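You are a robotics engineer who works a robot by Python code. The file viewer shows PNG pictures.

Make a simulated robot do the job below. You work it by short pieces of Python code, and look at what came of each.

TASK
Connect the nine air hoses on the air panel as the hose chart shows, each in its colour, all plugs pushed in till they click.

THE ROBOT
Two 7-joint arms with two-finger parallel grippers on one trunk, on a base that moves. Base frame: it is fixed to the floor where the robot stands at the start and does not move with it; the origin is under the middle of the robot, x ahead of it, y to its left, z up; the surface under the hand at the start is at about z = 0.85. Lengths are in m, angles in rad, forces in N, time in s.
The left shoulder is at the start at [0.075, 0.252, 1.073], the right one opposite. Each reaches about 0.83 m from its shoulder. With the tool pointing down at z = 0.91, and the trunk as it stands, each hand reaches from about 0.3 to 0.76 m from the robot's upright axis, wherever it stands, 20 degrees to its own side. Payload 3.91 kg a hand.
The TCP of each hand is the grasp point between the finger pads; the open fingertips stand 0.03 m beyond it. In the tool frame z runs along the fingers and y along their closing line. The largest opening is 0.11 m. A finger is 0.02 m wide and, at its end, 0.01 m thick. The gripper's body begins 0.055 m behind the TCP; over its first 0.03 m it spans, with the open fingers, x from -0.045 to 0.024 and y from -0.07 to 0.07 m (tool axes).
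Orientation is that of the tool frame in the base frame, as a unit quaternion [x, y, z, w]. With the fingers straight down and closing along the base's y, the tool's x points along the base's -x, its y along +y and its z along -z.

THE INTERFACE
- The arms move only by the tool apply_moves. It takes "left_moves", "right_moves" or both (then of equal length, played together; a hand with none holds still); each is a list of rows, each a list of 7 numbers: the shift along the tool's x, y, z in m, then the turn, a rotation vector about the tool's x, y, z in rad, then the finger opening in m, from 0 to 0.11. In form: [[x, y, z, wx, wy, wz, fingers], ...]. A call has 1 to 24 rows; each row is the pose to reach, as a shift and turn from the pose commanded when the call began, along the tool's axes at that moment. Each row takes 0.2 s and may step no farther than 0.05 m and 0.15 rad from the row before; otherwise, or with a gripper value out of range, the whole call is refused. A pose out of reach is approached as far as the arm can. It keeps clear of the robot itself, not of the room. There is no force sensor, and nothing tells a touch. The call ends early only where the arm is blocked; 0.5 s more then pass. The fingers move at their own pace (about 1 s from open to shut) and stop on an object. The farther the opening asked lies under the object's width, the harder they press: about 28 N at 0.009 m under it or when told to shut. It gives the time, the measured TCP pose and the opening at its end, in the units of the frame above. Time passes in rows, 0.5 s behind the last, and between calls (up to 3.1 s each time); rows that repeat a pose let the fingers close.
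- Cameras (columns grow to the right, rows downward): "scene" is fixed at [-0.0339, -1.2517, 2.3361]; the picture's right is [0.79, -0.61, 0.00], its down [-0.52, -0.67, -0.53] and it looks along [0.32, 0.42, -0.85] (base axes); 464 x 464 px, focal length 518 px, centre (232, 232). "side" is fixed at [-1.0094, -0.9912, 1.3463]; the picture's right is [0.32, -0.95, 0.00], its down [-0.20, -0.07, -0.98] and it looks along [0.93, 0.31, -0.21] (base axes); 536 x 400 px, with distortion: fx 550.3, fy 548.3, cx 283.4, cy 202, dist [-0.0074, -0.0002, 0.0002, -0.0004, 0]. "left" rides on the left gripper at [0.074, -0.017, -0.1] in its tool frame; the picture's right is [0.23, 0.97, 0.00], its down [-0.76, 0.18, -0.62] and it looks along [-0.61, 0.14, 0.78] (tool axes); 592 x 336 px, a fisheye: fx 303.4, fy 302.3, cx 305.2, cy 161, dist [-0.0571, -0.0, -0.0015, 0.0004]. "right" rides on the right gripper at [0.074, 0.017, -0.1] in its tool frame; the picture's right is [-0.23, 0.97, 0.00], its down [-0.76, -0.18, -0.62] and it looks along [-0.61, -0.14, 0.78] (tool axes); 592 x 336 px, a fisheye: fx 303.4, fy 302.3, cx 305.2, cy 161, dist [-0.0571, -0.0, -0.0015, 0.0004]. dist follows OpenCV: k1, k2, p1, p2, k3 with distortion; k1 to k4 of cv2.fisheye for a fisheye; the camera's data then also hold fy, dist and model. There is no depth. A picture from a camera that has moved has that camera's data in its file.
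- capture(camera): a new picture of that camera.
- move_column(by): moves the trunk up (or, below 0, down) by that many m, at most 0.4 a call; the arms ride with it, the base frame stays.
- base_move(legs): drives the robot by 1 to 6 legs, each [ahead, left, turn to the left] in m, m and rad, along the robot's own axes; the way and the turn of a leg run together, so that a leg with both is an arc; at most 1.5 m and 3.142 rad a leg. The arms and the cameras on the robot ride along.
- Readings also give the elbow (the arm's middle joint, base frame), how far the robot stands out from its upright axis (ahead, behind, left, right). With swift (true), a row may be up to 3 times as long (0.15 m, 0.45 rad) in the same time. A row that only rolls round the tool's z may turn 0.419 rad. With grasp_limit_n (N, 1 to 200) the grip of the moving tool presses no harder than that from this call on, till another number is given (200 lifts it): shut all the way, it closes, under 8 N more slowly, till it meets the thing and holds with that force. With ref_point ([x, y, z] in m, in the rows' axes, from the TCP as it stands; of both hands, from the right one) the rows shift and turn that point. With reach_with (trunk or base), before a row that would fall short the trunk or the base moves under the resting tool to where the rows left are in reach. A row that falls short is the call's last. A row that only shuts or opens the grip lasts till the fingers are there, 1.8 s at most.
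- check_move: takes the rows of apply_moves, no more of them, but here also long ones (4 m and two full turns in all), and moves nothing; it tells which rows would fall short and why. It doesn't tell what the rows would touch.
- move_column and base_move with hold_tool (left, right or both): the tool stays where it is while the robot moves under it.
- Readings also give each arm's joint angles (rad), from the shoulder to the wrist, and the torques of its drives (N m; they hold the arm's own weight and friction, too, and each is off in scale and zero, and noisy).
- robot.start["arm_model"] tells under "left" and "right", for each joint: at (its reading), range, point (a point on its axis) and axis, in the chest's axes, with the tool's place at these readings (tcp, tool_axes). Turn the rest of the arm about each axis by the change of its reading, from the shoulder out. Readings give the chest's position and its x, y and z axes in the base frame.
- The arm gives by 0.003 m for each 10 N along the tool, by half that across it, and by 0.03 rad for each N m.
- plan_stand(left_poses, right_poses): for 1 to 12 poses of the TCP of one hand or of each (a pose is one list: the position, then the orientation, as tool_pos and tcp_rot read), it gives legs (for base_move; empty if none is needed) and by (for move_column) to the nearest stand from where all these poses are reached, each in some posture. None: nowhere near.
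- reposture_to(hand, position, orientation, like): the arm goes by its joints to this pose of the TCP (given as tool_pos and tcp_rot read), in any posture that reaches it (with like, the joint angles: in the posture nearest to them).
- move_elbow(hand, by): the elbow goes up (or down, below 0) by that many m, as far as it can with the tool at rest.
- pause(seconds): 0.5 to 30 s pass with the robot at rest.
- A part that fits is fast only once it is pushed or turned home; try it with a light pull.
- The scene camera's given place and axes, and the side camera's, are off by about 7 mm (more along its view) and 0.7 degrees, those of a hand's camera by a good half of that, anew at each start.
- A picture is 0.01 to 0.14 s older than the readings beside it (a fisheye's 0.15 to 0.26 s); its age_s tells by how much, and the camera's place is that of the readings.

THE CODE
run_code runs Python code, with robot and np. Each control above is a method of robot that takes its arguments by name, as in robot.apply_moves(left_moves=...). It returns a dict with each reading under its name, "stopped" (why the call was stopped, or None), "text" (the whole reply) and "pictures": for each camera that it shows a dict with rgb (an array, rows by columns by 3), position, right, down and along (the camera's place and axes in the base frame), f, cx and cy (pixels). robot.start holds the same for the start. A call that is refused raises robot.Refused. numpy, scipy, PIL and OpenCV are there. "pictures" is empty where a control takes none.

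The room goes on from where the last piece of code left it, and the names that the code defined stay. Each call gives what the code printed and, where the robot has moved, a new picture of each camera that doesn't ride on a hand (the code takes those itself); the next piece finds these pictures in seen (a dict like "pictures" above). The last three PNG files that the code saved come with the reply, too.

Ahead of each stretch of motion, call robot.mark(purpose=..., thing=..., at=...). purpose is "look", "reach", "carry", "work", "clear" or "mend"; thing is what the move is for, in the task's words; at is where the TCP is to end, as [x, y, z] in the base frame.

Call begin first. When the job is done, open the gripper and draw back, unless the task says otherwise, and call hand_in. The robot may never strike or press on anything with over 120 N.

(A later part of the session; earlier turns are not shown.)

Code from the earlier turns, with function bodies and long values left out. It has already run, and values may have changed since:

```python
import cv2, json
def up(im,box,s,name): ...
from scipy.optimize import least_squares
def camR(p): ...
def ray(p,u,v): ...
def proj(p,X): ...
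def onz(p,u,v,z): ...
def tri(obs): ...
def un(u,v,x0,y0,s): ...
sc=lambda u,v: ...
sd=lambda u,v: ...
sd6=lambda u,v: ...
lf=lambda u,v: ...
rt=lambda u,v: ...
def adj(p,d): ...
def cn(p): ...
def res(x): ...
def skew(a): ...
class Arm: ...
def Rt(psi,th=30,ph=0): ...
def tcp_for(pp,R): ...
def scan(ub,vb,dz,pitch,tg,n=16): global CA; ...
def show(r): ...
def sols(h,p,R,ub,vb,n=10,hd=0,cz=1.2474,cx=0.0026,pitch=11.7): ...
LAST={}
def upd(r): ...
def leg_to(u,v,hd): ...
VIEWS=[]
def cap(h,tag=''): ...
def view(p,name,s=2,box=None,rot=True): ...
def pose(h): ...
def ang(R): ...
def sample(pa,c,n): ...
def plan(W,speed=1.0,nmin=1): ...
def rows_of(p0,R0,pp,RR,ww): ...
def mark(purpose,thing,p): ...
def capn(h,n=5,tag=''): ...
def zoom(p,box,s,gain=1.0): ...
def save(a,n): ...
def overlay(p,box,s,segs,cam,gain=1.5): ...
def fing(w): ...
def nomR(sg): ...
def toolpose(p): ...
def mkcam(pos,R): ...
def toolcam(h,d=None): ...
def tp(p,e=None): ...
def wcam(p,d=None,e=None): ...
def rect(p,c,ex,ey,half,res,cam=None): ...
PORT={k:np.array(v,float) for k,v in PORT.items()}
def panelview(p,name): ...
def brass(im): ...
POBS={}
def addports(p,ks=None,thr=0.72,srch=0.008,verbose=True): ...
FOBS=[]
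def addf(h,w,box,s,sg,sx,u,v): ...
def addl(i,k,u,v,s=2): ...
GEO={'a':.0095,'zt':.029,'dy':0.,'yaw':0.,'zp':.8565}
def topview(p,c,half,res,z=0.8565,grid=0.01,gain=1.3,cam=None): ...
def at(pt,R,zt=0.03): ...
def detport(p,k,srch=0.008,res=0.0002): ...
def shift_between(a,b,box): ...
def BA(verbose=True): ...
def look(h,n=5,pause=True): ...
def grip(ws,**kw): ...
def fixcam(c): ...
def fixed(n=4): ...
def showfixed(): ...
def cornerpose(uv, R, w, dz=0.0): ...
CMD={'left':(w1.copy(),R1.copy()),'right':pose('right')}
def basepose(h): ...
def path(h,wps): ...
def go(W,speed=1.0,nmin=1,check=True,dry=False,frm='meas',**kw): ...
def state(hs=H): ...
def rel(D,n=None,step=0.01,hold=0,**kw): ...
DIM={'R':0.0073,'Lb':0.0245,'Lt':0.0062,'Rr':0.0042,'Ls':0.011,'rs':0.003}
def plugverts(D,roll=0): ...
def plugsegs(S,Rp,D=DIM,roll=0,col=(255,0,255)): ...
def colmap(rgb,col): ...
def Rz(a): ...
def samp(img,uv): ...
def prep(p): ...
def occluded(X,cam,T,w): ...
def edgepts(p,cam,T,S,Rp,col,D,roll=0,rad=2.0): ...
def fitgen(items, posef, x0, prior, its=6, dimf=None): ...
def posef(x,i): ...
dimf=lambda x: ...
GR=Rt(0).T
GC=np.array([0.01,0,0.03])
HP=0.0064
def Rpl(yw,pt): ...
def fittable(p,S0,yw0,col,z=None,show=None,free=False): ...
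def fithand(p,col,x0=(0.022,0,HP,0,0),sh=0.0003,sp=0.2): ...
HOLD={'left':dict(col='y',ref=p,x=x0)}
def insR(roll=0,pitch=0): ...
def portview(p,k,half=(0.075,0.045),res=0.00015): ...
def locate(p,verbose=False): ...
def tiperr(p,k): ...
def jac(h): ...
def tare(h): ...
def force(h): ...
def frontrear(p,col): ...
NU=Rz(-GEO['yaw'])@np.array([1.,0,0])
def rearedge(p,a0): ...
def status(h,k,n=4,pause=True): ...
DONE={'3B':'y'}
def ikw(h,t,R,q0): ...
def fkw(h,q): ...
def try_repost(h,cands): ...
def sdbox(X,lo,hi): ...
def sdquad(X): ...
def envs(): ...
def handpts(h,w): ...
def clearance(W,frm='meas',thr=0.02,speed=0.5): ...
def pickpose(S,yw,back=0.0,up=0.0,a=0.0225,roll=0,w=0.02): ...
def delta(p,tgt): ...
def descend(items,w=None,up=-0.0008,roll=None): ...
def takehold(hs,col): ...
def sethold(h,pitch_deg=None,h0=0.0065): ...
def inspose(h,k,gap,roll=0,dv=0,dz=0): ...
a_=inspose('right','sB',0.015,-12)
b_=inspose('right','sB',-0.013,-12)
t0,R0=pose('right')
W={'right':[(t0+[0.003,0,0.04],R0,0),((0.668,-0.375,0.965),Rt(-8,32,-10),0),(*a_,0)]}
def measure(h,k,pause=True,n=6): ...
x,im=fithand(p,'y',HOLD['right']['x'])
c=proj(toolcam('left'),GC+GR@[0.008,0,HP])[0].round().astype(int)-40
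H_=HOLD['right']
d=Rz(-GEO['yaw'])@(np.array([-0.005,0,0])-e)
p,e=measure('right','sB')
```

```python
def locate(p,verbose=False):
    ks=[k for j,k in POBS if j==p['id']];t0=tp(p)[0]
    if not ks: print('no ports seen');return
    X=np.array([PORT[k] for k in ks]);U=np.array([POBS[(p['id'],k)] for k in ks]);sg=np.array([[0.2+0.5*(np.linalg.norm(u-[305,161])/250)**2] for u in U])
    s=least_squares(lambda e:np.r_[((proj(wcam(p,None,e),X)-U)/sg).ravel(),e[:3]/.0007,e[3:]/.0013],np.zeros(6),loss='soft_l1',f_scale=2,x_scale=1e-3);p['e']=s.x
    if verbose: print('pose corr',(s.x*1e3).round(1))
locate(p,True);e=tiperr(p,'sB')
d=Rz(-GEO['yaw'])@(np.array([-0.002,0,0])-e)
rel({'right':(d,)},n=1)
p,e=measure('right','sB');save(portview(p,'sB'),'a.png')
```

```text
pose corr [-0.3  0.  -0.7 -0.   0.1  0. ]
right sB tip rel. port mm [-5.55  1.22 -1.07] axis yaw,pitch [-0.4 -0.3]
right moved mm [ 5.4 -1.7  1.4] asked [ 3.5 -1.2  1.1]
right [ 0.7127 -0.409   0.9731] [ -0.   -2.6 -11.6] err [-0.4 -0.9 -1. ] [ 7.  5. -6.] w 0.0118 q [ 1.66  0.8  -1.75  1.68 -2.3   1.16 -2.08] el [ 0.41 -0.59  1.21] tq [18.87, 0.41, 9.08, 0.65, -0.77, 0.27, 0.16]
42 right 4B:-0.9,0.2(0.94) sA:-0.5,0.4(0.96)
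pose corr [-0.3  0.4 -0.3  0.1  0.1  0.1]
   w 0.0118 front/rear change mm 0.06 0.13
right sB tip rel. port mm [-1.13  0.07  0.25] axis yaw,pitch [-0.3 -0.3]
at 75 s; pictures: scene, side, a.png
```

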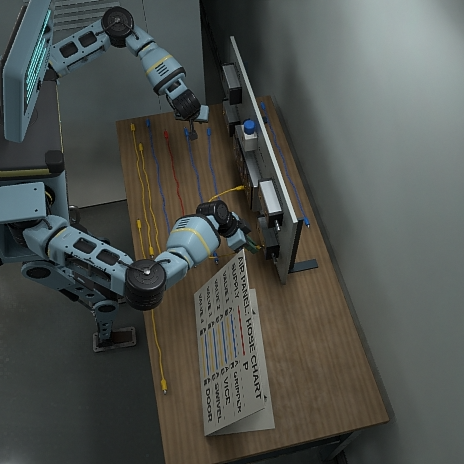

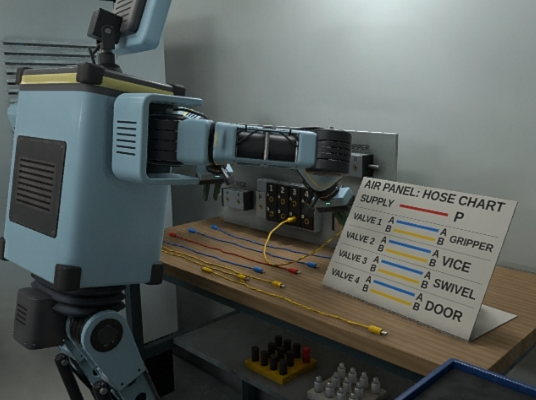

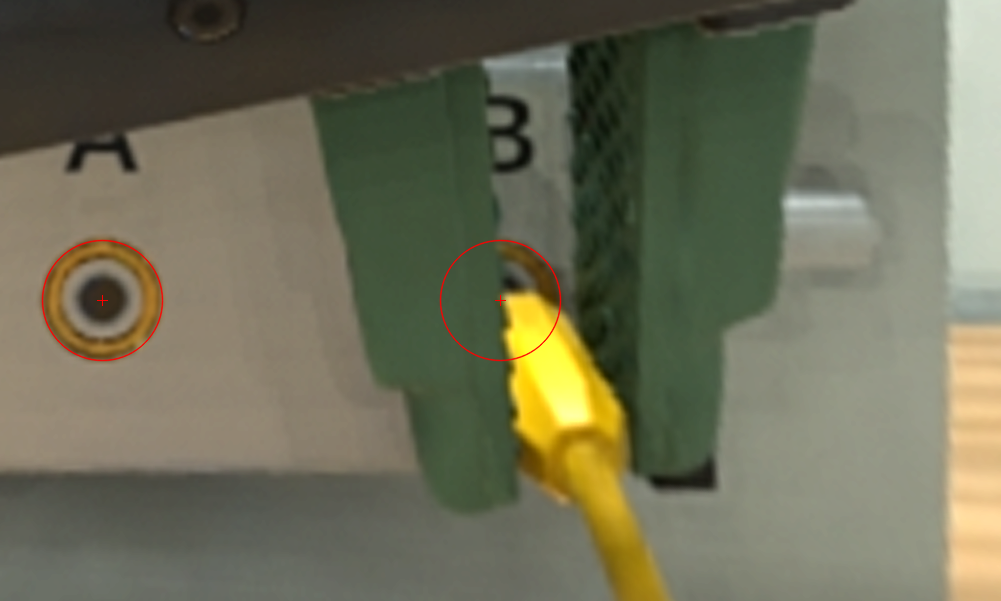

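```python
def pushhome(items,errs,entry=0.006,over=0.007,pull=0.0125):
    # items: hand->port ; errs: hand->tip error at the last look
    hs=list(items);nm=' and '.join(items.values());Rn=Rz(-GEO['yaw'])
    for h in hs: tare(h)
    b={h:pose(h)[0] for h in hs};D={h:(Rn@(np.array([entry,0,0])-errs[h]),) for h in hs}
    mark('work','push plug into port '+nm,b[hs[0]]+NU*0.015)
    rel(D,n=3);bad=[]
    for h in hs:
        F=force(h);dep=errs[h][0]+(pose(h)[0]-b[h])@NU;print(h,'depth about',round(dep*1e3,1))
        if dep<entry-0.003 or F[0]>12: bad.append(h)
    if bad:
        print('NOT ENTERED',bad);return False
    rel({h:(NU*(0.013+over-entry),) for h in hs},n=4)
    upd(robot.pause(seconds=0.5));R1={h:status(h,items[h],pause=False) for h in hs}
    if any(R1[h][1][0]+R1[h][3]<0.0115 for h in hs): print('NOT HOME');return False
    mark('work','light pull on the plug in port '+nm,pose(hs[0])[0])
    rel({h:(-NU*pull,) for h in hs},n=3)
    upd(robot.pause(seconds=0.5));R2={h:status(h,items[h],pause=False) for h in hs}
    save(np.hstack([zoom(R[h][0],(270,70,345,165),4,1.4) for h in hs for R in(R1,R2)]),'b.png');ok=True
    for h in hs:
        d1=R1[h][1][0]+R1[h][3];d2=R2[h][1][0]+R2[h][3];print(h,items[h],'depth pressed/pulled',round(d1*1e3,2),round(d2*1e3,2),'forces',R1[h][2][0].round(1),R2[h][2][0].round(1))
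        if d1-d2<0.0013: DONE[items[h]]=HOLD[h]['col']
        else: ok=False
    return ok
ok=pushhome({'right':'sB'},{'right':e});print(ok)
```

```text
right moved mm [4.9 0.8 0. ] asked [ 7.1 -0.1 -0.2]
right [ 0.7173 -0.408   0.9732] [ -0.1  -2.8 -11.6] err [-2.9  0.2 -0.7] [ 8.  3. -7.] w 0.0118 q [ 1.66  0.79 -1.75  1.65 -2.29  1.16 -2.09] el [ 0.4  -0.59  1.21] tq [18.63, -0.15, 9.07, 0.18, -0.98, -0.13, 0.13]
right pushes with N [ 3.2  0.7 -1.3]
right depth about 3.8
right moved mm [ 8.5 -0.1  0.6] asked [14.  -0.1  0. ]
right [ 0.7259 -0.4081  0.9738] [ -0.2  -2.1 -11.7] err [-8.4  0.2 -0.1] [ 5. 15. -9.] w 0.0118 q [ 1.66  0.76 -1.74  1.59 -2.26  1.15 -2.13] el [ 0.41 -0.58  1.21] tq [21.74, -0.59, 10.75, -1.73, -2.37, -1.48, 0.18]
right pushes with N [16.3  1.5 -3.1]
right sB tip rel. port mm [11.81  0.04  0.06] axis yaw,pitch [-0.6 -0.9]
   slip in fingers mm -0.45
NOT HOME
False
at 77 s; pictures: scene, side
```

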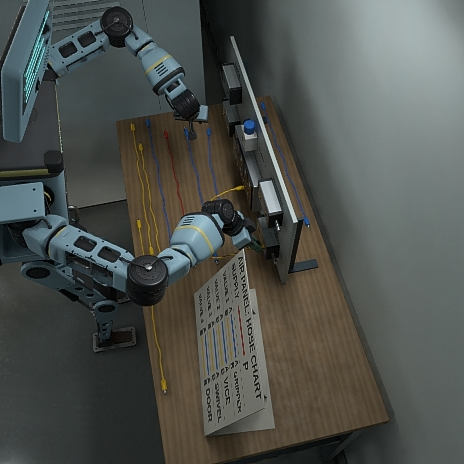

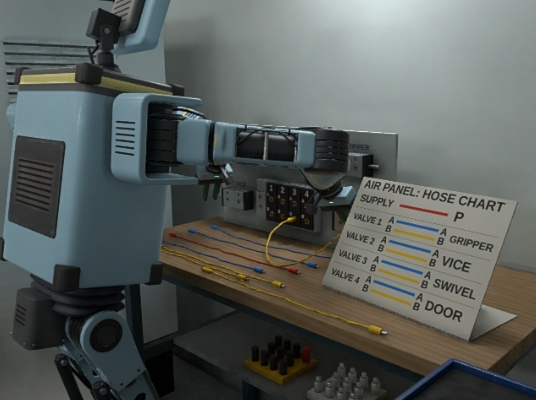

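```python
def seatview(p,k):
    cam=wcam(p);t,R=tp(p);ex=-(R@GR)[:,1];ey=-(R@GR)[:,2];ex=ex-NU*(ex@NU);ex/=np.linalg.norm(ex);ey=np.cross(NU,ex);ey*=-np.sign(ey[2])
    im,A,B=rect(p,PORT[k],ex,ey,0.014,0.00007);im=np.clip(im*1.7,0,255).astype(np.uint8);c=im.shape[0]//2
    cv2.circle(im,(c,c),int(0.0091/0.00007),(255,0,0),1,cv2.LINE_AA)
    for mm in range(0,11): y=c-int(mm*0.001/0.00007);cv2.line(im,(c-60,y),(c-(40 if mm%5 else 20),y),(0,255,255),1)
    o=cam['position']-PORT[k];print(p['id'],k,'tan el',round((o@-ey)/(o@-NU),3));return im
p=VIEWS[-1]
save(np.hstack([seatview(VIEWS[29],'3B'),seatview(VIEWS[32],'3B'),seatview(p,'sB')]),'a.png')
```

```text
29 3B tan el 0.499
32 3B tan el 0.517
43 sB tan el 0.516
at 77 s; pictures: a.png
```

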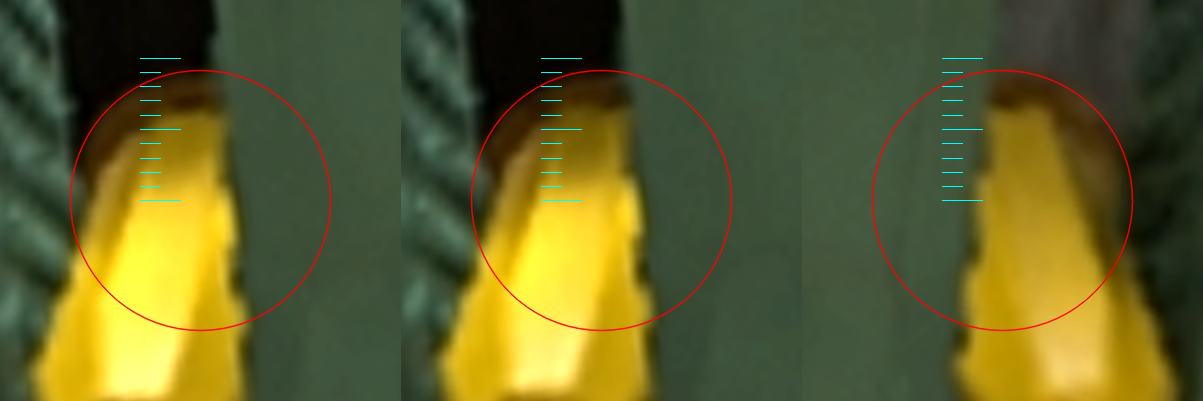

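```python
rel({'right':(NU*0.002,)},n=1);R1=status('right','sB')
mark('work','light pull on the plug in SWIVEL B',pose('right')[0])
rel({'right':(-NU*0.016,)},n=3);R2=status('right','sB')
save(np.hstack([seatview(R1[0],'sB'),seatview(R2[0],'sB')]),'a.png')
```

```text
right moved mm [ 0.1 -0.   0. ] asked [ 2. -0.  0.]
right [ 0.726  -0.4081  0.9738] [ -0.3  -1.8 -11.6] err [-10.2   0.1  -0.1] [  7.  19. -11.] w 0.0118 q [ 1.66  0.76 -1.74  1.59 -2.26  1.15 -2.13] el [ 0.41 -0.58  1.21] tq [22.67, -1.34, 11.63, -3.05, -2.84, -1.98, 0.08]
right pushes with N [20.6  1.3 -3.7]
right sB tip rel. port mm [11.81 -0.02 -0.14] axis yaw,pitch [-0.6 -1.2]
   slip in fingers mm -0.31
right moved mm [-2.7 -0.5 -2.2] asked [-16.    0.1  -0. ]
right [ 0.7233 -0.4086  0.9716] [  0.   -3.3 -11.6] err [ 3.  -0.5 -2.3] [ 7. -6. -5.] w 0.0118 q [ 1.66  0.78 -1.74  1.64 -2.3   1.15 -2.1 ] el [ 0.41 -0.58  1.21] tq [15.58, 0.98, 7.0, 2.1, 0.62, 0.97, 0.1]
right pushes with N [-9.1 -0.5  0. ]
right sB tip rel. port mm [ 9.15 -0.11  0.06] axis yaw,pitch [-0.3  0.3]
   slip in fingers mm -0.35
44 sB tan el 0.522
45 sB tan el 0.478
at 80 s; pictures: scene, side, a.png
```

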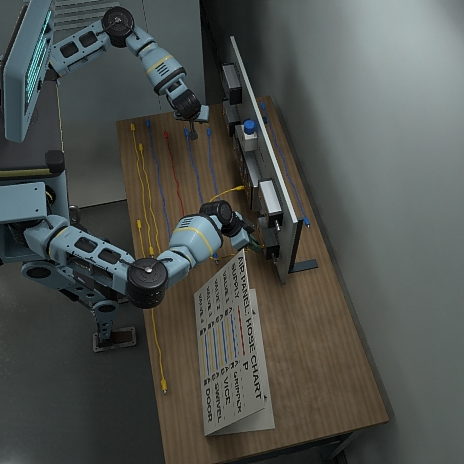

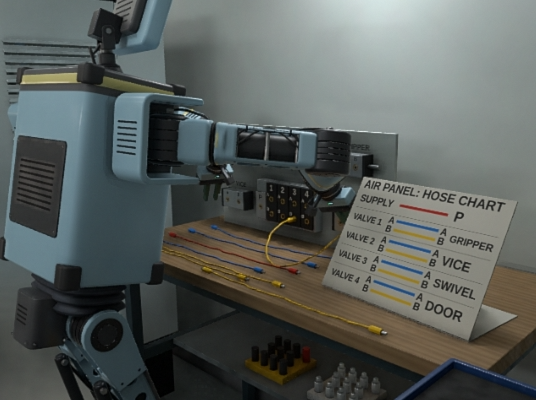

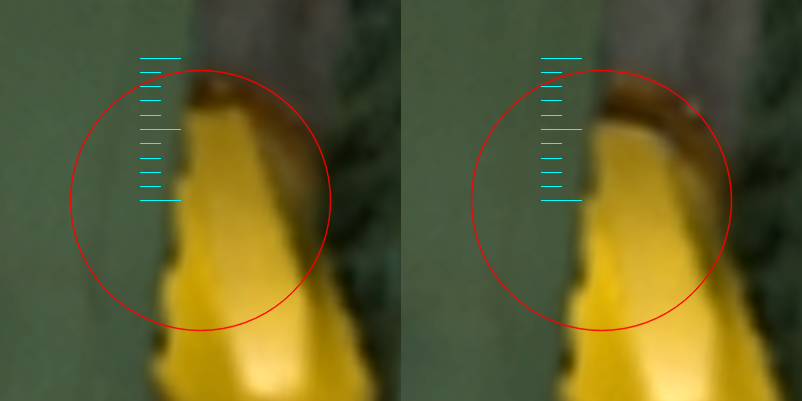

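```python
mark('mend','plug that did not hold in SWIVEL B',pose('right')[0]-NU*0.011)
rel({'right':(-NU*0.003,)},n=2);force('right')
rel({'right':(-NU*0.0075,)},n=2);force('right')
p,e=measure('right','sB');force('right')
```

```text
right moved mm [-7.   0.2  1.3] asked [-3.  0. -0.]
right [ 0.7159 -0.4085  0.9729] [ -0.3  -3.  -11.7] err [-1.3 -0.3 -1. ] [  5.  -1. -10.] w 0.0118 q [ 1.66  0.79 -1.74  1.66 -2.3   1.16 -2.09] el [ 0.4  -0.59  1.21] tq [18.61, -0.36, 8.52, 1.59, -0.37, -0.07, 0.11]
right pushes with N [-1.2  1.8 -0.1]
right moved mm [-6.8  0.9 -0.9] asked [-7.5  0.  -0. ]
right [ 0.7091 -0.4075  0.972 ] [ -0.   -2.7 -11.7] err [-0.6  0.6 -1.9] [ 5.  5. -6.] w 0.0118 q [ 1.66  0.8  -1.74  1.69 -2.3   1.17 -2.08] el [ 0.4  -0.59  1.21] tq [17.95, 0.43, 8.82, 0.44, -0.62, 0.15, 0.07]
right pushes with N [ 0.6  0.3 -1. ]
46 right 4B:-0.7,-0.9(0.94) sA:-0.8,-0.6(0.96)
pose corr [ 0.1  0.7  0.5  0.3 -0.1  0. ]
   w 0.0118 front/rear change mm 0.98 -0.47
right sB tip rel. port mm [-4.36  1.11 -0.3 ] axis yaw,pitch [-0.4 -0.3]
right pushes with N [ 0.5  0.5 -0.2]
at 82 s; pictures: scene, side
```

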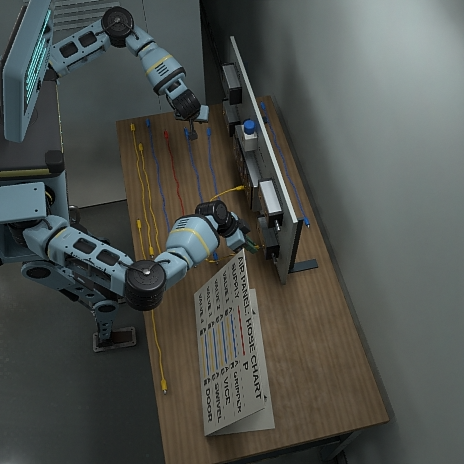

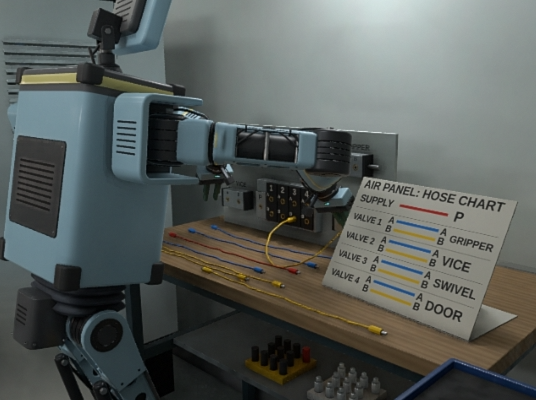

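```python
H_=HOLD['right'];H_['h']=0.0066;H_['pitch']=np.radians(-1.8);H_['af0'],H_['ar0']=frontrear(p,'y');H_['ar']=H_['ar0']
e=tiperr(p,'sB');Rn=Rz(-GEO['yaw'])
mark('mend','plug that did not hold in SWIVEL B',pose('right')[0]+NU*0.017)
rel({'right':(Rn@(np.array([-0.001,0,0])-e),)},n=1)
p,e=measure('right','sB');tare('right')
LOG=[]
rel({'right':(Rn@(np.array([0.007,0,0])-e),)},n=3);R1=status('right','sB');LOG.append((R1[1][0],R1[2][0]))
if R1[1][0]>0.003:
    for st_ in(0.005,0.005,0.004,0.004):
        rel({'right':(NU*st_,)},n=2);R1=status('right','sB');LOG.append((R1[1][0],R1[2][0],R1[3]))
print(LOG);save(seatview(R1[0],'sB'),'a.png')
```

```text
right sB tip rel. port mm [-4.4   1.26  0.41] axis yaw,pitch [-0.2  0.9]
right moved mm [ 5.2 -0.3 -0.9] asked [ 3.4 -1.3 -0.4]
right [ 0.7146 -0.4081  0.9711] [  0.1  -2.6 -11.7] err [ 1.4  1.3 -2.3] [ 6.  5. -4.] w 0.0118 q [ 1.66  0.8  -1.74  1.67 -2.3   1.16 -2.09] el [ 0.4  -0.59  1.21] tq [18.69, 0.72, 9.02, 0.38, -0.57, 0.25, 0.08]
47 right 4B:-1.6,-0.0(0.93) sA:-0.9,0.3(0.96)
pose corr [-0.4  0.8 -0.1  0.3  0.   0.2]
   w 0.0118 front/rear change mm -0.01 -0.01
right sB tip rel. port mm [-0.17  0.54 -0.24] axis yaw,pitch [-0.1  0.9]
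right moved mm [ 3.7 -1.6  2.4] asked [ 7.2 -0.6  0.2]
right [ 0.7182 -0.4099  0.9738] [  0.   -2.6 -11.5] err [-2.1  0.1  0.1] [ 9.  6. -5.] w 0.0118 q [ 1.66  0.79 -1.74  1.65 -2.29  1.16 -2.1 ] el [ 0.41 -0.59  1.21] tq [19.45, 0.79, 9.5, -0.71, -1.17, 0.07, 0.09]
right pushes with N [ 3.8 -1.  -0.2]
right sB tip rel. port mm [ 3.59 -0.02  0.44] axis yaw,pitch [-0.1  0.7]
   slip in fingers mm -0.05
right moved mm [ 2.4  0.9 -0.6] asked [ 5. -0.  0.]
right [ 0.7207 -0.4089  0.9733] [  0.1  -2.2 -11.5] err [-4.6  1.1 -0.4] [ 9. 12. -3.] w 0.0118 q [ 1.66  0.78 -1.74  1.63 -2.28  1.15 -2.12] el [ 0.41 -0.59  1.21] tq [20.65, 0.84, 9.83, -1.77, -1.64, -0.21, 0.11]
right pushes with N [ 7.6 -1.2 -0.7]
right sB tip rel. port mm [6.72 0.07 0.4 ] axis yaw,pitch [0.  0.4]
   slip in fingers mm 0.03
right moved mm [ 4.4  0.6 -0.4] asked [ 5. -0.  0.]
right [ 0.7253 -0.4083  0.9729] [  0.   -2.2 -11.5] err [-5.   1.8 -0.8] [ 9. 12. -5.] w 0.0118 q [ 1.66  0.77 -1.74  1.61 -2.27  1.15 -2.12] el [ 0.41 -0.58  1.21] tq [20.8, 0.21, 10.27, -1.67, -1.91, -0.59, 0.12]
right pushes with N [ 8.9 -0.3 -0.8]
right sB tip rel. port mm [11.25  0.18  0.17] axis yaw,pitch [-0.1  0.5]
   slip in fingers mm 0.09
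right moved mm [ 0.5 -1.   0.3] asked [ 4. -0.  0.]
right [ 0.7257 -0.4093  0.9732] [ -0.   -2.  -11.5] err [-8.6  0.8 -0.5] [ 8. 16. -6.] w 0.0118 q [ 1.66  0.77 -1.74  1.59 -2.26  1.15 -2.14] el [ 0.41 -0.58  1.21] tq [22.45, 0.52, 10.93, -3.39, -2.59, -0.93, 0.11]
right pushes with N [14.3 -1.1 -1. ]
right sB tip rel. port mm [12.36  0.15  0.34] axis yaw,pitch [-0.1  0.1]
   slip in fingers mm 0.26
right moved mm [0.4 0.2 0.2] asked [ 4. -0.  0.]
right [ 0.7261 -0.4091  0.9734] [ -0.   -1.4 -11.6] err [-12.2   1.   -0.3] [ 8. 27. -6.] w 0.0118 q [ 1.66  0.76 -1.74  1.58 -2.24  1.15 -2.15] el [ 0.41 -0.58  1.21] tq [24.97, 0.0, 12.43, -5.32, -4.15, -2.05, 0.09]
right pushes with N [26.2 -1.2 -2.4]
right sB tip rel. port mm [12.02  0.09  0.18] axis yaw,pitch [-0.2 -0.5]
   slip in fingers mm 0.21
[(np.float64(0.0035912629300958792), np.float64(3.8429231968248696)), (np.float64(0.006721634319228398), np.float64(7.5669494938888455), np.float64(2.9593705336539676e-05)), (np.float64(0.011249007420539664), np.float64(8.930399911139821), np.float64(8.826995948533426e-05)), (np.float64(0.012357916987882148), np.float64(14.253699101029166), np.float64(0.0002602837771409749)), (np.float64(0.012019600675881361), np.float64(26.18378016825987), np.float64(0.00021289821348552136))]
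52 sB tan el 0.531
at 89 s; pictures: scene, side, a.png
```

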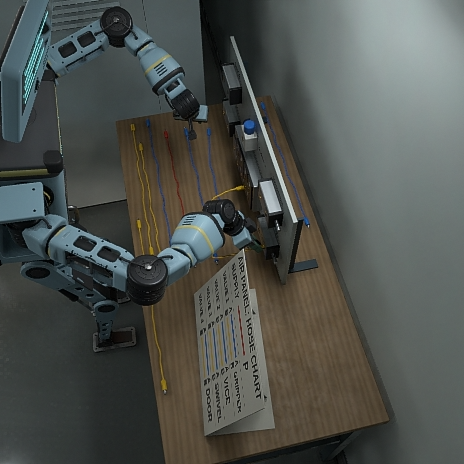

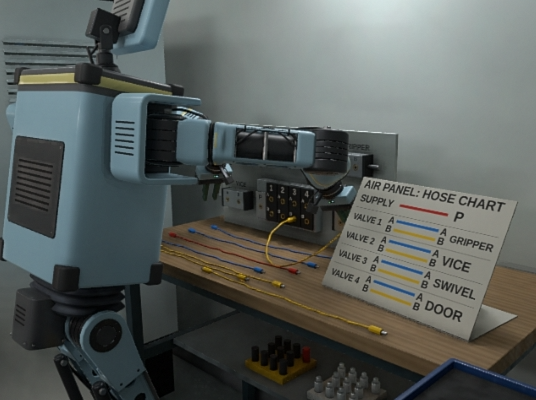

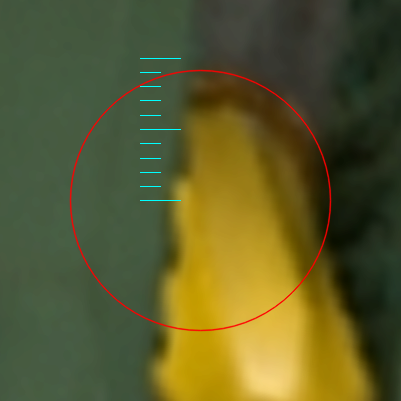

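```python
mark('work','light pull on the plug in SWIVEL B',pose('right')[0])
LOG=[]
for st_ in(0.0145,0.002,0.0015):
    rel({'right':(-NU*st_,)},n=3 if st_>0.01 else 1);R2=status('right','sB');LOG.append(np.round([R2[1][0]*1e3,R2[2][0],R2[3]*1e3],2))
    if R2[1][0]<0.0108: break
print(LOG);save(seatview(R2[0],'sB'),'a.png')
```

```text
right moved mm [-0.8 -0.4 -0.1] asked [-14.5   0.1  -0. ]
right [ 0.7253 -0.4096  0.9733] [  0.1  -2.9 -11.6] err [ 1.5  0.4 -0.4] [ 7.  1. -3.] w 0.0118 q [ 1.65  0.78 -1.74  1.62 -2.29  1.15 -2.11] el [ 0.41 -0.58  1.21] tq [17.3, 1.74, 7.69, 0.81, -0.38, 0.59, 0.19]
right pushes with N [-5.1 -1.5  0.1]
right sB tip rel. port mm [11.57 -0.01  0.51] axis yaw,pitch [0.  1.3]
   slip in fingers mm 0.11
right moved mm [ 0.4 -0.1 -0.8] asked [-2.  0. -0.]
right [ 0.7256 -0.4097  0.9724] [  0.3  -3.2 -11.6] err [ 3.8  0.3 -1.3] [ 8. -4. -1.] w 0.0118 q [ 1.65  0.78 -1.74  1.63 -2.3   1.14 -2.11] el [ 0.41 -0.59  1.21] tq [16.76, 2.62, 7.26, 1.69, 0.19, 1.46, 0.21]
right pushes with N [-9.1 -2.2  1.9]
right sB tip rel. port mm [10.95  0.1   0.2 ] axis yaw,pitch [0.2 1.3]
   slip in fingers mm 0.01
right moved mm [-0.8 -0.4 -0.3] asked [-1.5  0.  -0. ]
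right [ 0.7242 -0.4101  0.9722] [  0.3  -3.2 -11.5] err [ 3.9 -0.1 -1.5] [10. -4. -0.] w 0.0118 q [ 1.65  0.79 -1.74  1.63 -2.3   1.14 -2.11] el [ 0.41 -0.59  1.21] tq [16.84, 2.89, 7.33, 1.47, 0.19, 1.47, 0.17]
right pushes with N [-8.9 -2.4  1.6]
right sB tip rel. port mm [9.61 0.03 0.29] axis yaw,pitch [0.2 1.4]
   slip in fingers mm -0.02
[array([11.57, -5.07,  0.11]), array([10.95, -9.07,  0.01]), array([ 9.61, -8.91, -0.02])]
55 sB tan el 0.478
at 92 s; pictures: scene, side, a.png
```

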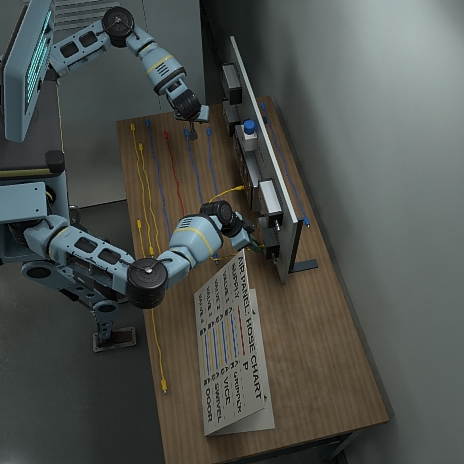

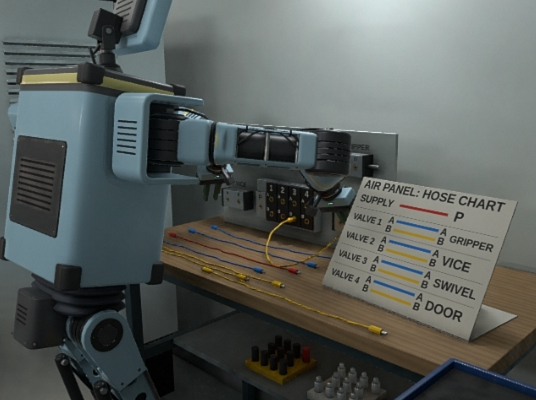

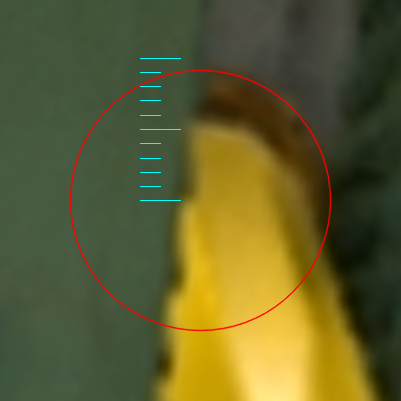

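```python
mark('mend','plug that did not hold in SWIVEL B',pose('right')[0]-NU*0.04)
rel({'right':(-NU*0.036,)},n=4)
rel({'right':(NU*0.026,)},n=3)
p,e=measure('right','sB');H_=HOLD['right']
```

```text
right moved mm [-39.7  -0.1   1.7] asked [-36.    0.2  -0. ]
right [ 0.6844 -0.4102  0.9739] [  0.   -2.7 -11.6] err [ 0.1 -0.5  0.2] [ 7.  3. -5.] w 0.0118 q [ 1.65  0.86 -1.74  1.8  -2.34  1.21 -2.03] el [ 0.39 -0.6   1.21] tq [17.59, 1.03, 8.8, 0.79, -0.69, 0.16, 0.07]
right moved mm [25.9  0.6 -2.1] asked [26.  -0.1  0. ]
right [ 0.7103 -0.4096  0.9718] [  0.1  -2.7 -11.5] err [-0.   0.3 -1.9] [ 8.  4. -3.] w 0.0118 q [ 1.67  0.81 -1.76  1.69 -2.3   1.16 -2.08] el [ 0.4  -0.59  1.21] tq [18.42, 0.7, 9.0, 1.17, -0.82, 0.28, 0.2]
56 right 4B:-0.6,0.2(0.94) sA:-0.5,0.1(0.96)
pose corr [-0.1  0.4 -0.1  0.   0.   0.1]
   w 0.0118 front/rear change mm 0.29 -0.18
right sB tip rel. port mm [-3.8  -0.51  0.85] axis yaw,pitch [-0.1  0.9]
at 95 s; pictures: scene, side
```

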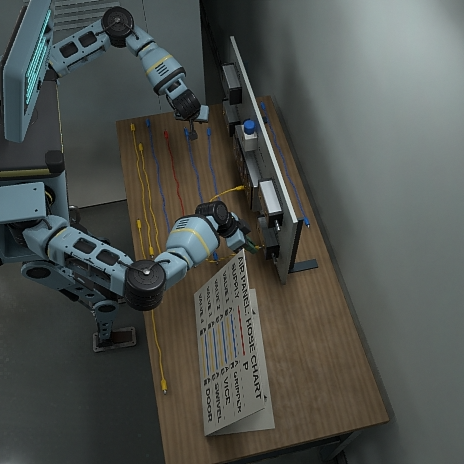

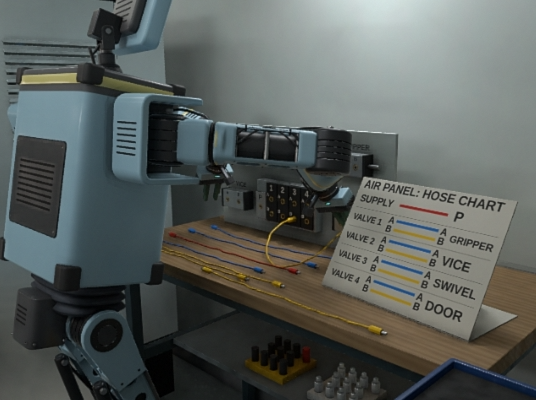

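```python
tare('right');b=pose('right')[0]
mark('mend','plug that did not hold in SWIVEL B',pose('right')[0]+NU*0.016)
rel({'right':(Rn@(np.array([0.006,0,-0.0001])-e),)},n=3);F=force('right');dep=e[0]+(pose('right')[0]-b)@NU;print(dep)
if dep>0.002 and F[0]<10:
    rel({'right':(NU*0.021,)},n=5);R1=status('right','sB');LOG=[np.round([R1[1][0]*1e3,R1[2][0],R1[3]*1e3],2)]
    mark('work','light pull on the plug in SWIVEL B',pose('right')[0])
    for st_ in(0.0175,0.002,0.0015):
        rel({'right':(-NU*st_,)},n=3 if st_>0.01 else 1);R2=status('right','sB');LOG.append(np.round([R2[1][0]*1e3,R2[2][0],R2[3]*1e3],2))
        if R2[1][0]<R1[1][0]-0.0014: break
    print(LOG);save(np.hstack([seatview(R1[0],'sB'),seatview(R2[0],'sB')]),'a.png')
```

```text
right moved mm [7.6 1.2 0.5] asked [ 9.8  0.5 -1. ]
right [ 0.7175 -0.4086  0.9723] [ -0.2  -2.6 -11.7] err [-2.6  0.8 -0.4] [ 5.  7. -8.] w 0.0118 q [ 1.66  0.79 -1.75  1.64 -2.28  1.15 -2.1 ] el [ 0.41 -0.59  1.21] tq [19.6, 0.06, 9.47, -0.39, -1.09, -0.06, 0.11]
right pushes with N [ 3.8 -0.  -0.1]
0.0037958885538767234
right moved mm [10.2  0.4  0.4] asked [21.  -0.1  0. ]
right [ 0.7277 -0.4082  0.9727] [ -0.2  -1.1 -11.7] err [-13.4   1.3  -0. ] [ 5. 32. -9.] w 0.0119 q [ 1.67  0.75 -1.75  1.57 -2.23  1.15 -2.15] el [ 0.41 -0.57  1.21] tq [24.26, -0.82, 12.34, -5.31, -4.17, -2.61, 0.12]
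right pushes with N [29.2  0.2 -5. ]
right sB tip rel. port mm [13.91  0.02 -0.83] axis yaw,pitch [-0.3 -0.7]
   slip in fingers mm -1.14
right moved mm [-1.2 -1.3 -0.6] asked [-17.5   0.1  -0. ]
right [ 0.7268 -0.4096  0.9721] [  0.1  -2.7 -11.5] err [ 3.2 -0.1 -0.6] [ 8.  4. -3.] w 0.0117 q [ 1.66  0.78 -1.75  1.62 -2.28  1.14 -2.11] el [ 0.41 -0.58  1.21] tq [17.53, 1.2, 8.09, 1.55, -0.19, 0.72, 0.18]
right pushes with N [-6.2 -1.1  1. ]
right sB tip rel. port mm [13.67  0.03 -0.53] axis yaw,pitch [0.1 1.2]
   slip in fingers mm -1.19
right moved mm [0.2 0.2 0.7] asked [-2.  0. -0.]
right [ 0.7269 -0.4094  0.9727] [  0.   -3.1 -11.6] err [ 5.3  0.1 -0. ] [ 7. -3. -5.] w 0.0117 q [ 1.66  0.78 -1.75  1.62 -2.29  1.14 -2.1 ] el [ 0.41 -0.59  1.21] tq [16.29, 1.64, 7.28, 2.48, 0.33, 1.2, 0.2]
right pushes with N [-9.  -0.6  1.4]
right sB tip rel. port mm [11.5  -0.06 -0.34] axis yaw,pitch [-0.   1.4]
   slip in fingers mm -1.3
[array([13.91, 29.16, -1.14]), array([13.67, -6.21, -1.19]), array([11.5, -9. , -1.3])]
57 sB tan el 0.535
59 sB tan el 0.481
at 100 s; pictures: scene, side, a.png
```

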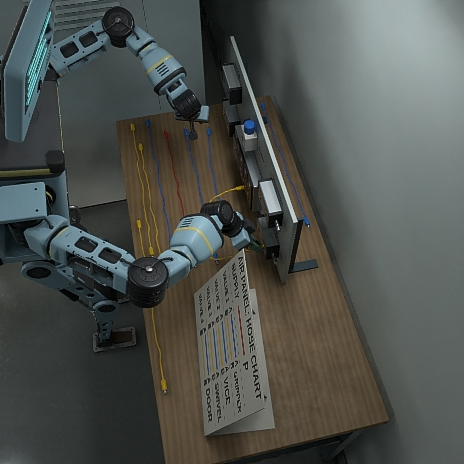

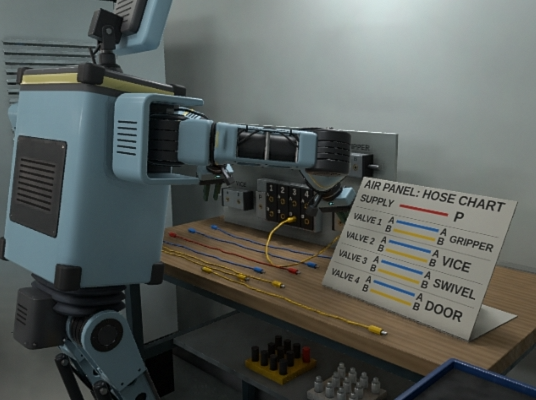

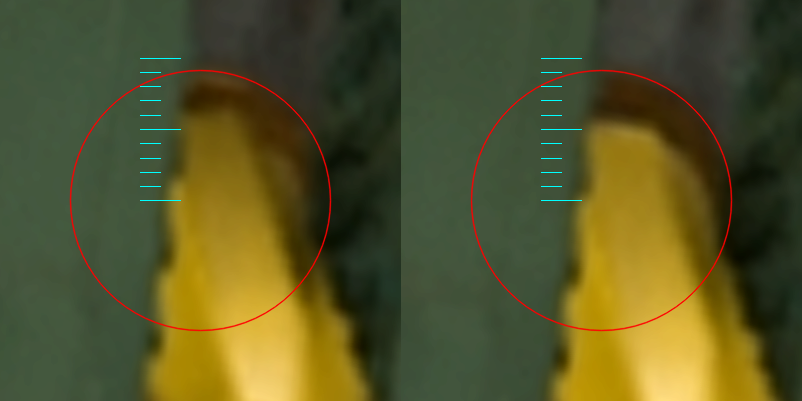

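```python
def lab(im,t):
    im=im[40:260,60:340].copy();cv2.putText(im,t,(5,210),0,0.6,(255,255,255),2);return im
rows=[[(30,'3B','11N'),(31,'3B','-4N'),(32,'3B','20N'),(33,'3B','-7N')],[(52,'sB','26N'),(53,'sB','-5N'),(54,'sB','-9N'),(55,'sB','-9N')],[(57,'sB','29N'),(58,'sB','-6N'),(59,'sB','-9N'),(44,'sB','20N first')]]
save(np.vstack([np.hstack([lab(seatview(VIEWS[i],k),f'{i} {k} {t}') for i,k,t in r_]) for r_ in rows]),'a.png')
```

```text
30 3B tan el 0.504
31 3B tan el 0.49
32 3B tan el 0.517
33 3B tan el 0.485
52 sB tan el 0.531
53 sB tan el 0.489
54 sB tan el 0.483
55 sB tan el 0.478
57 sB tan el 0.535
58 sB tan el 0.491
59 sB tan el 0.481
44 sB tan el 0.522
at 100 s; pictures: a.png
```

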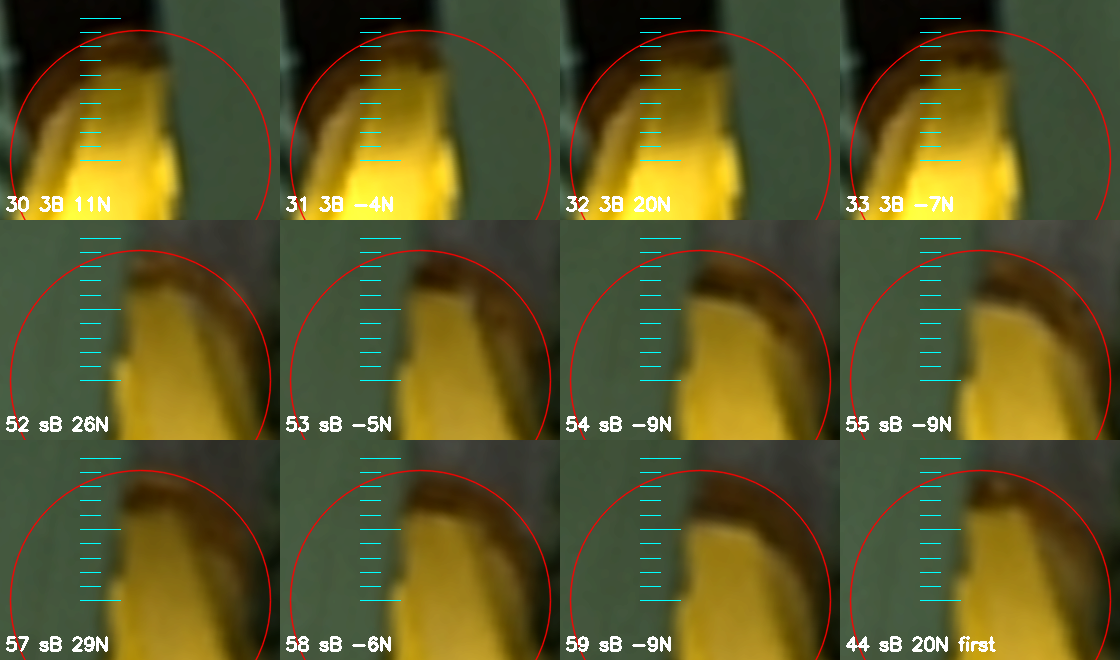

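```python
mark('mend','plug that did not hold in SWIVEL B',pose('right')[0]-NU*0.07)
t0,R0=CMD['right']
go({'right':[(t0-NU*0.02,R0,0),(t0-NU*0.065+[0,0.012,0.005],R0,0)]},frm='cmd',speed=0.4)
p=look('right',8);af,ar=frontrear(p,'y');H_=HOLD['right'];print(af,ar,af-ar,H_['af0'],H_['ar0'],frontrear(H_['ref'],'y'))
addports(p,thr=0.8,srch=0.004);view(p,'r.png');x,im=fithand(p,'y',(af,0,HP,0,0));save(im,'b.png')
a_=inspose('right','sB',0.02,0);b_=inspose('right','sB',-0.014,0)
clearance({'right':[(*a_,0),(*b_,0)]},thr=0.04)
```

```text
rows 5 t 101.4
right [ 0.6572 -0.3947  0.9786] [ -0.2  -2.7 -11.7] err [0.6 2.4 0.9] [ 5.  4. -8.] w 0.0117 q [ 1.66  0.88 -1.76  1.91 -2.36  1.27 -1.95] el [ 0.39 -0.61  1.21] tq [16.21, 0.24, 8.73, 1.09, -0.69, 0.23, 0.18]
0.023768032006632724 -0.005675725148556557 0.02944375715518928 0.023840677822158568 -0.004254818291762992 (np.float64(0.022861299549202574), np.float64(-0.003787613088361838))
60 right 4A:-0.8,0.3(0.96) 4B:-0.7,0.4(0.95) sA:-0.3,0.4(0.99)
right in hand: shoulder mm [22.19 -0.43  7.33] yaw,pitch [0.5 2.7] +- [0.44 0.18 0.24] [0.5 0.5] tip [34.18 -0.32  7.9 ] rms 0.27 44
right clear: {'swiv': (0.002, 'finger', '4/4'), 'grip': (0.039, 'body', '4/4'), 'chart': (0.019, 'body', '3/4')} end q [ 1.64  0.84 -1.69  1.59 -2.13  0.98 -2.18] el [ 0.39 -0.6   1.21]
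at 102 s; pictures: scene, side, r.png, b.png
```

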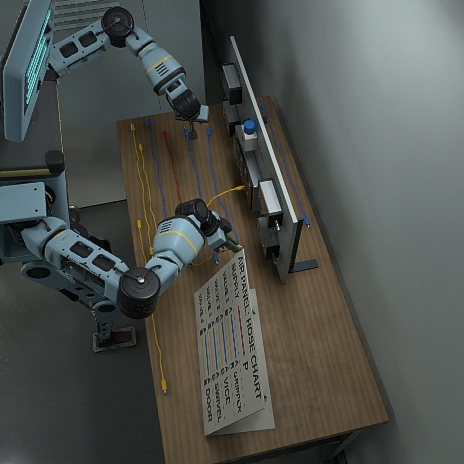

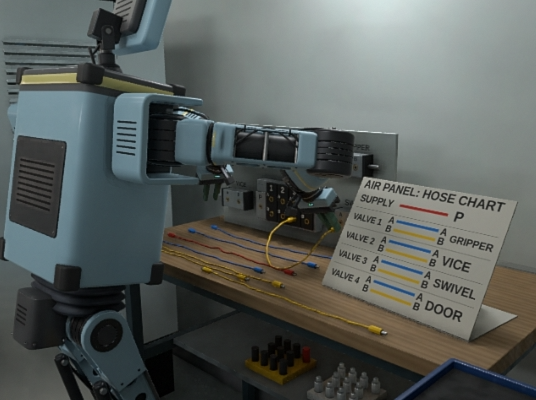

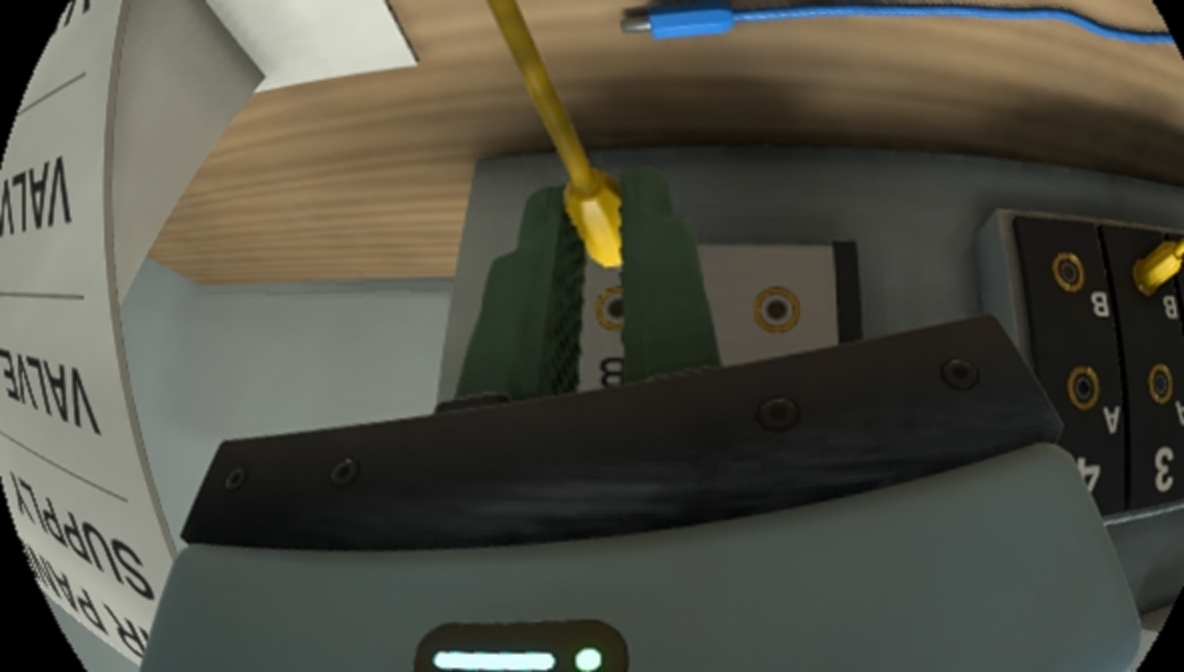

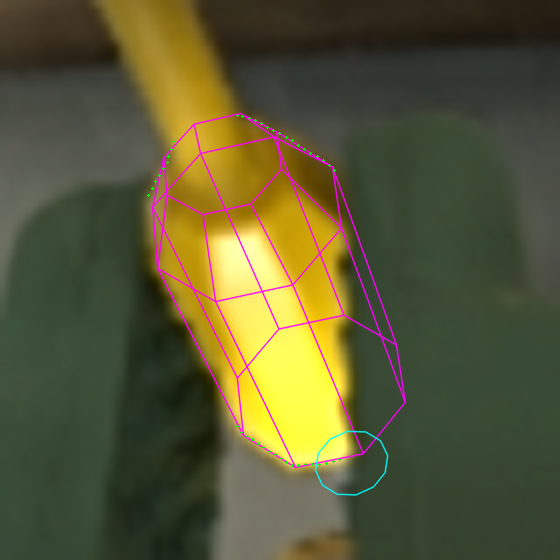

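```python
H_.update(af0=af,ar0=ar,ar=ar,a=0.022,h=0.0071,pitch=np.radians(-0.4))
a_=inspose('right','sB',0.025,0);b_=inspose('right','sB',0.006,0)
mark('mend','plug that did not hold in SWIVEL B',b_[0])
go({'right':[(*a_,0),(*b_,0)]},speed=0.3)
p,e=measure('right','sB');save(portview(p,'sB'),'a.png')
```

```text
rows 6 t 103.8
right [ 0.7088 -0.4153  0.9737] [ 0.1 -0.6  0.3] err [-1.  -2.3  0. ] [ 5. -3.  6.] w 0.0117 q [ 1.63  0.89 -1.69  1.67 -2.13  1.01 -2.16] el [ 0.38 -0.61  1.21] tq [18.14, 1.47, 9.21, 0.81, -0.67, -0.02, 0.18]
61 right 4B:-0.1,0.7(0.92) sA:-0.2,0.9(0.98)
pose corr [-0.3  0.1 -0.7 -0.1  0.1  0. ]
   w 0.0117 front/rear change mm -0.04 -0.43
right sB tip rel. port mm [-6.77 -1.66 -0.93] axis yaw,pitch [0.3 0.3]
at 104 s; pictures: scene, side, a.png
```

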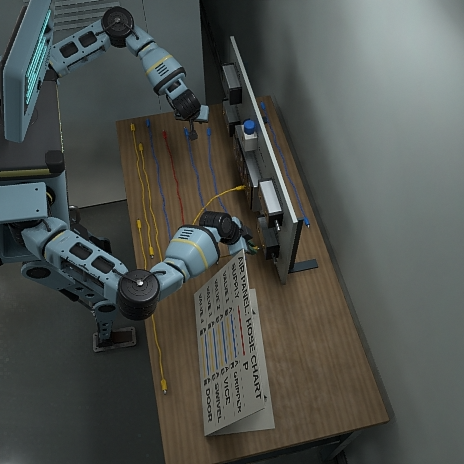

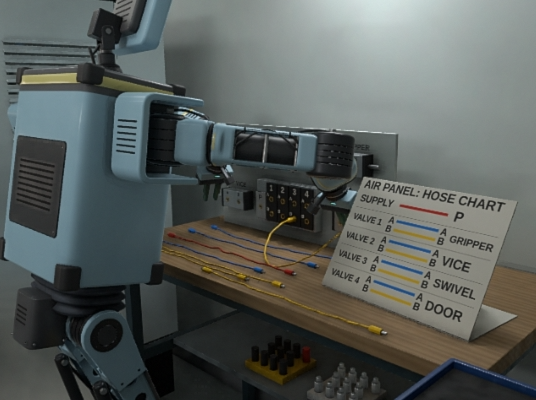

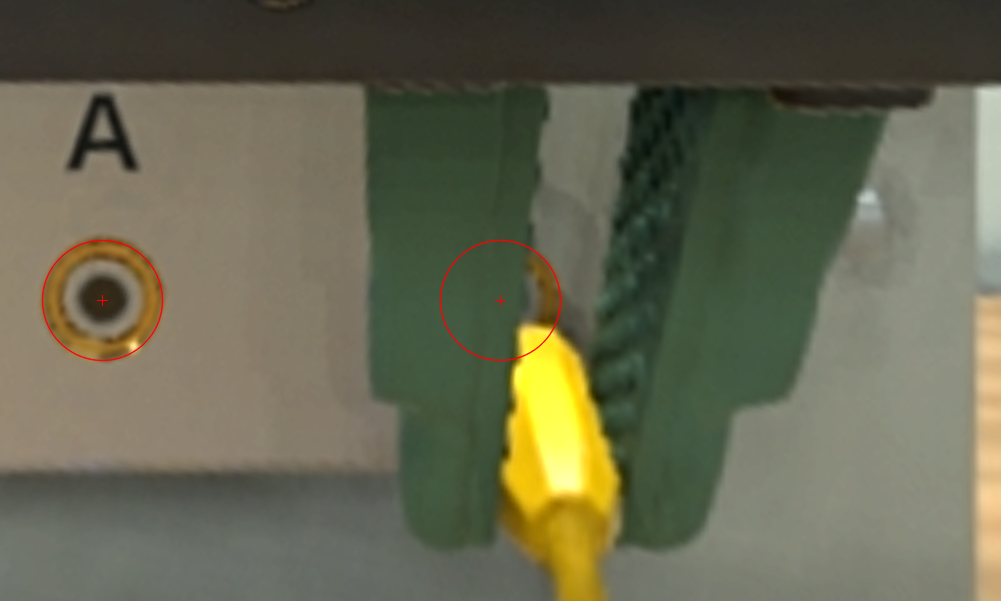

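```python
rel({'right':(Rn@(np.array([-0.0015,0,0])-e),)},n=2)
p,e=measure('right','sB')
tare('right');b=pose('right')[0]
if np.abs(e[1:]).max()<0.0011:
    mark('work','push yellow plug into SWIVEL B',pose('right')[0]+NU*0.014)
    rel({'right':(Rn@(np.array([0.006,0,0])-e),)},n=3);F=force('right');dep=e[0]+(pose('right')[0]-b)@NU;print(dep)
    if dep>0.002 and F[0]<10:
        rel({'right':(NU*0.016,)},n=5);R1=status('right','sB');LOG=[np.round([R1[1][0]*1e3,R1[2][0],R1[3]*1e3],2)]
        mark('work','light pull on the plug in SWIVEL B',pose('right')[0])
        rel({'right':(-NU*0.013,)},n=3);R2=status('right','sB');LOG.append(np.round([R2[1][0]*1e3,R2[2][0],R2[3]*1e3],2))
        print(LOG);save(np.hstack([seatview(R1[0],'sB'),seatview(R2[0],'sB')]),'a.png')
```

```text
right moved mm [ 4.5  4.1 -0.6] asked [5.3 1.6 0.9]
right [ 0.7135 -0.4115  0.9729] [ 0.1 -0.6  0.2] err [-1.6 -0.1 -1.7] [ 3. -3.  6.] w 0.0117 q [ 1.63  0.87 -1.68  1.64 -2.13  1.01 -2.17] el [ 0.39 -0.61  1.2 ] tq [18.29, 0.56, 9.01, 0.59, -0.56, 0.04, 0.11]
62 right 4B:0.3,-0.1(0.94) sA:0.4,0.1(0.97)
pose corr [ 0.  -0.3 -0.1  0.1  0.  -0.1]
   w 0.0117 front/rear change mm 0.05 -0.36
right sB tip rel. port mm [-1.29  1.14 -0.43] axis yaw,pitch [0.3 0.3]
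at 105 s; pictures: scene, side
```

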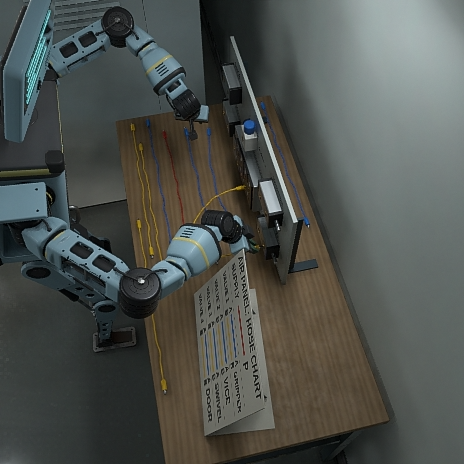

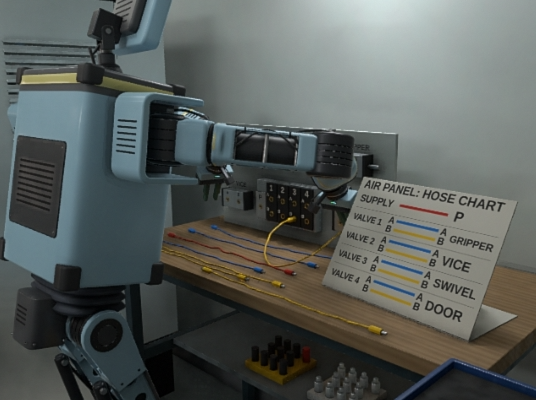

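```python
mark('work','push yellow plug into SWIVEL B',pose('right')[0]+NU*0.014)
rel({'right':(Rn@(np.array([0.006,0,0])-e*[1,0.7,0.7]),)},n=3);F=force('right');dep=e[0]+(pose('right')[0]-b)@NU;print(dep)
if dep>0.002 and F[0]<10:
    rel({'right':(NU*0.016,)},n=5);R1=status('right','sB');LOG=[np.round([R1[1][0]*1e3,R1[2][0],R1[3]*1e3],2)]
    mark('work','light pull on the plug in SWIVEL B',pose('right')[0])
    rel({'right':(-NU*0.013,)},n=3);R2=status('right','sB');LOG.append(np.round([R2[1][0]*1e3,R2[2][0],R2[3]*1e3],2))
    print(LOG);save(np.hstack([seatview(R1[0],'sB'),seatview(R2[0],'sB')]),'a.png')
```

```text
right moved mm [ 6.4 -2.2  1. ] asked [ 7.3 -0.8  0.3]
right [ 0.7199 -0.4138  0.9739] [ 0.1 -0.6  0.2] err [-2.5 -1.6 -1. ] [ 3. -3.  6.] w 0.0117 q [ 1.65  0.86 -1.71  1.61 -2.1   0.99 -2.18] el [ 0.39 -0.6   1.21] tq [18.85, 1.05, 9.08, -0.46, -0.88, -0.02, 0.19]
right pushes with N [ 3.3 -0.8 -1. ]
0.005140461115757995
right moved mm [ 9.5  0.3 -0.3] asked [16.  -0.1  0. ]
right [ 0.7294 -0.4135  0.9736] [-0.1  0.3  0.1] err [-9.1 -1.2 -1.3] [ 3. 11.  3.] w 0.0117 q [ 1.65  0.82 -1.7   1.54 -2.06  0.99 -2.23] el [ 0.4  -0.59  1.21] tq [22.29, 0.8, 11.38, -3.6, -2.73, -1.75, 0.16]
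right pushes with N [20.7 -0.5 -4. ]
right sB tip rel. port mm [13.25  0.1  -0.28] axis yaw,pitch [ 0.2 -0.6]
   slip in fingers mm -0.15
right moved mm [-0.4  0.  -0.5] asked [-13.    0.1  -0. ]
right [ 0.729  -0.4135  0.9731] [ 0.1 -0.7  0.2] err [ 3.6 -1.2 -1.8] [ 3. -5.  6.] w 0.0117 q [ 1.65  0.84 -1.7   1.58 -2.1   0.99 -2.2 ] el [ 0.39 -0.6   1.21] tq [16.52, 1.9, 8.2, 2.04, 0.23, 0.83, 0.18]
right pushes with N [-7.4 -0.9  1.1]
right sB tip rel. port mm [12.66  0.1  -0.04] axis yaw,pitch [0.2 0.4]
   slip in fingers mm -0.31
[array([13.25, 20.69, -0.15]), array([12.66, -7.43, -0.31])]
63 sB tan el 0.566
64 sB tan el 0.541
at 110 s; pictures: scene, side, a.png
```

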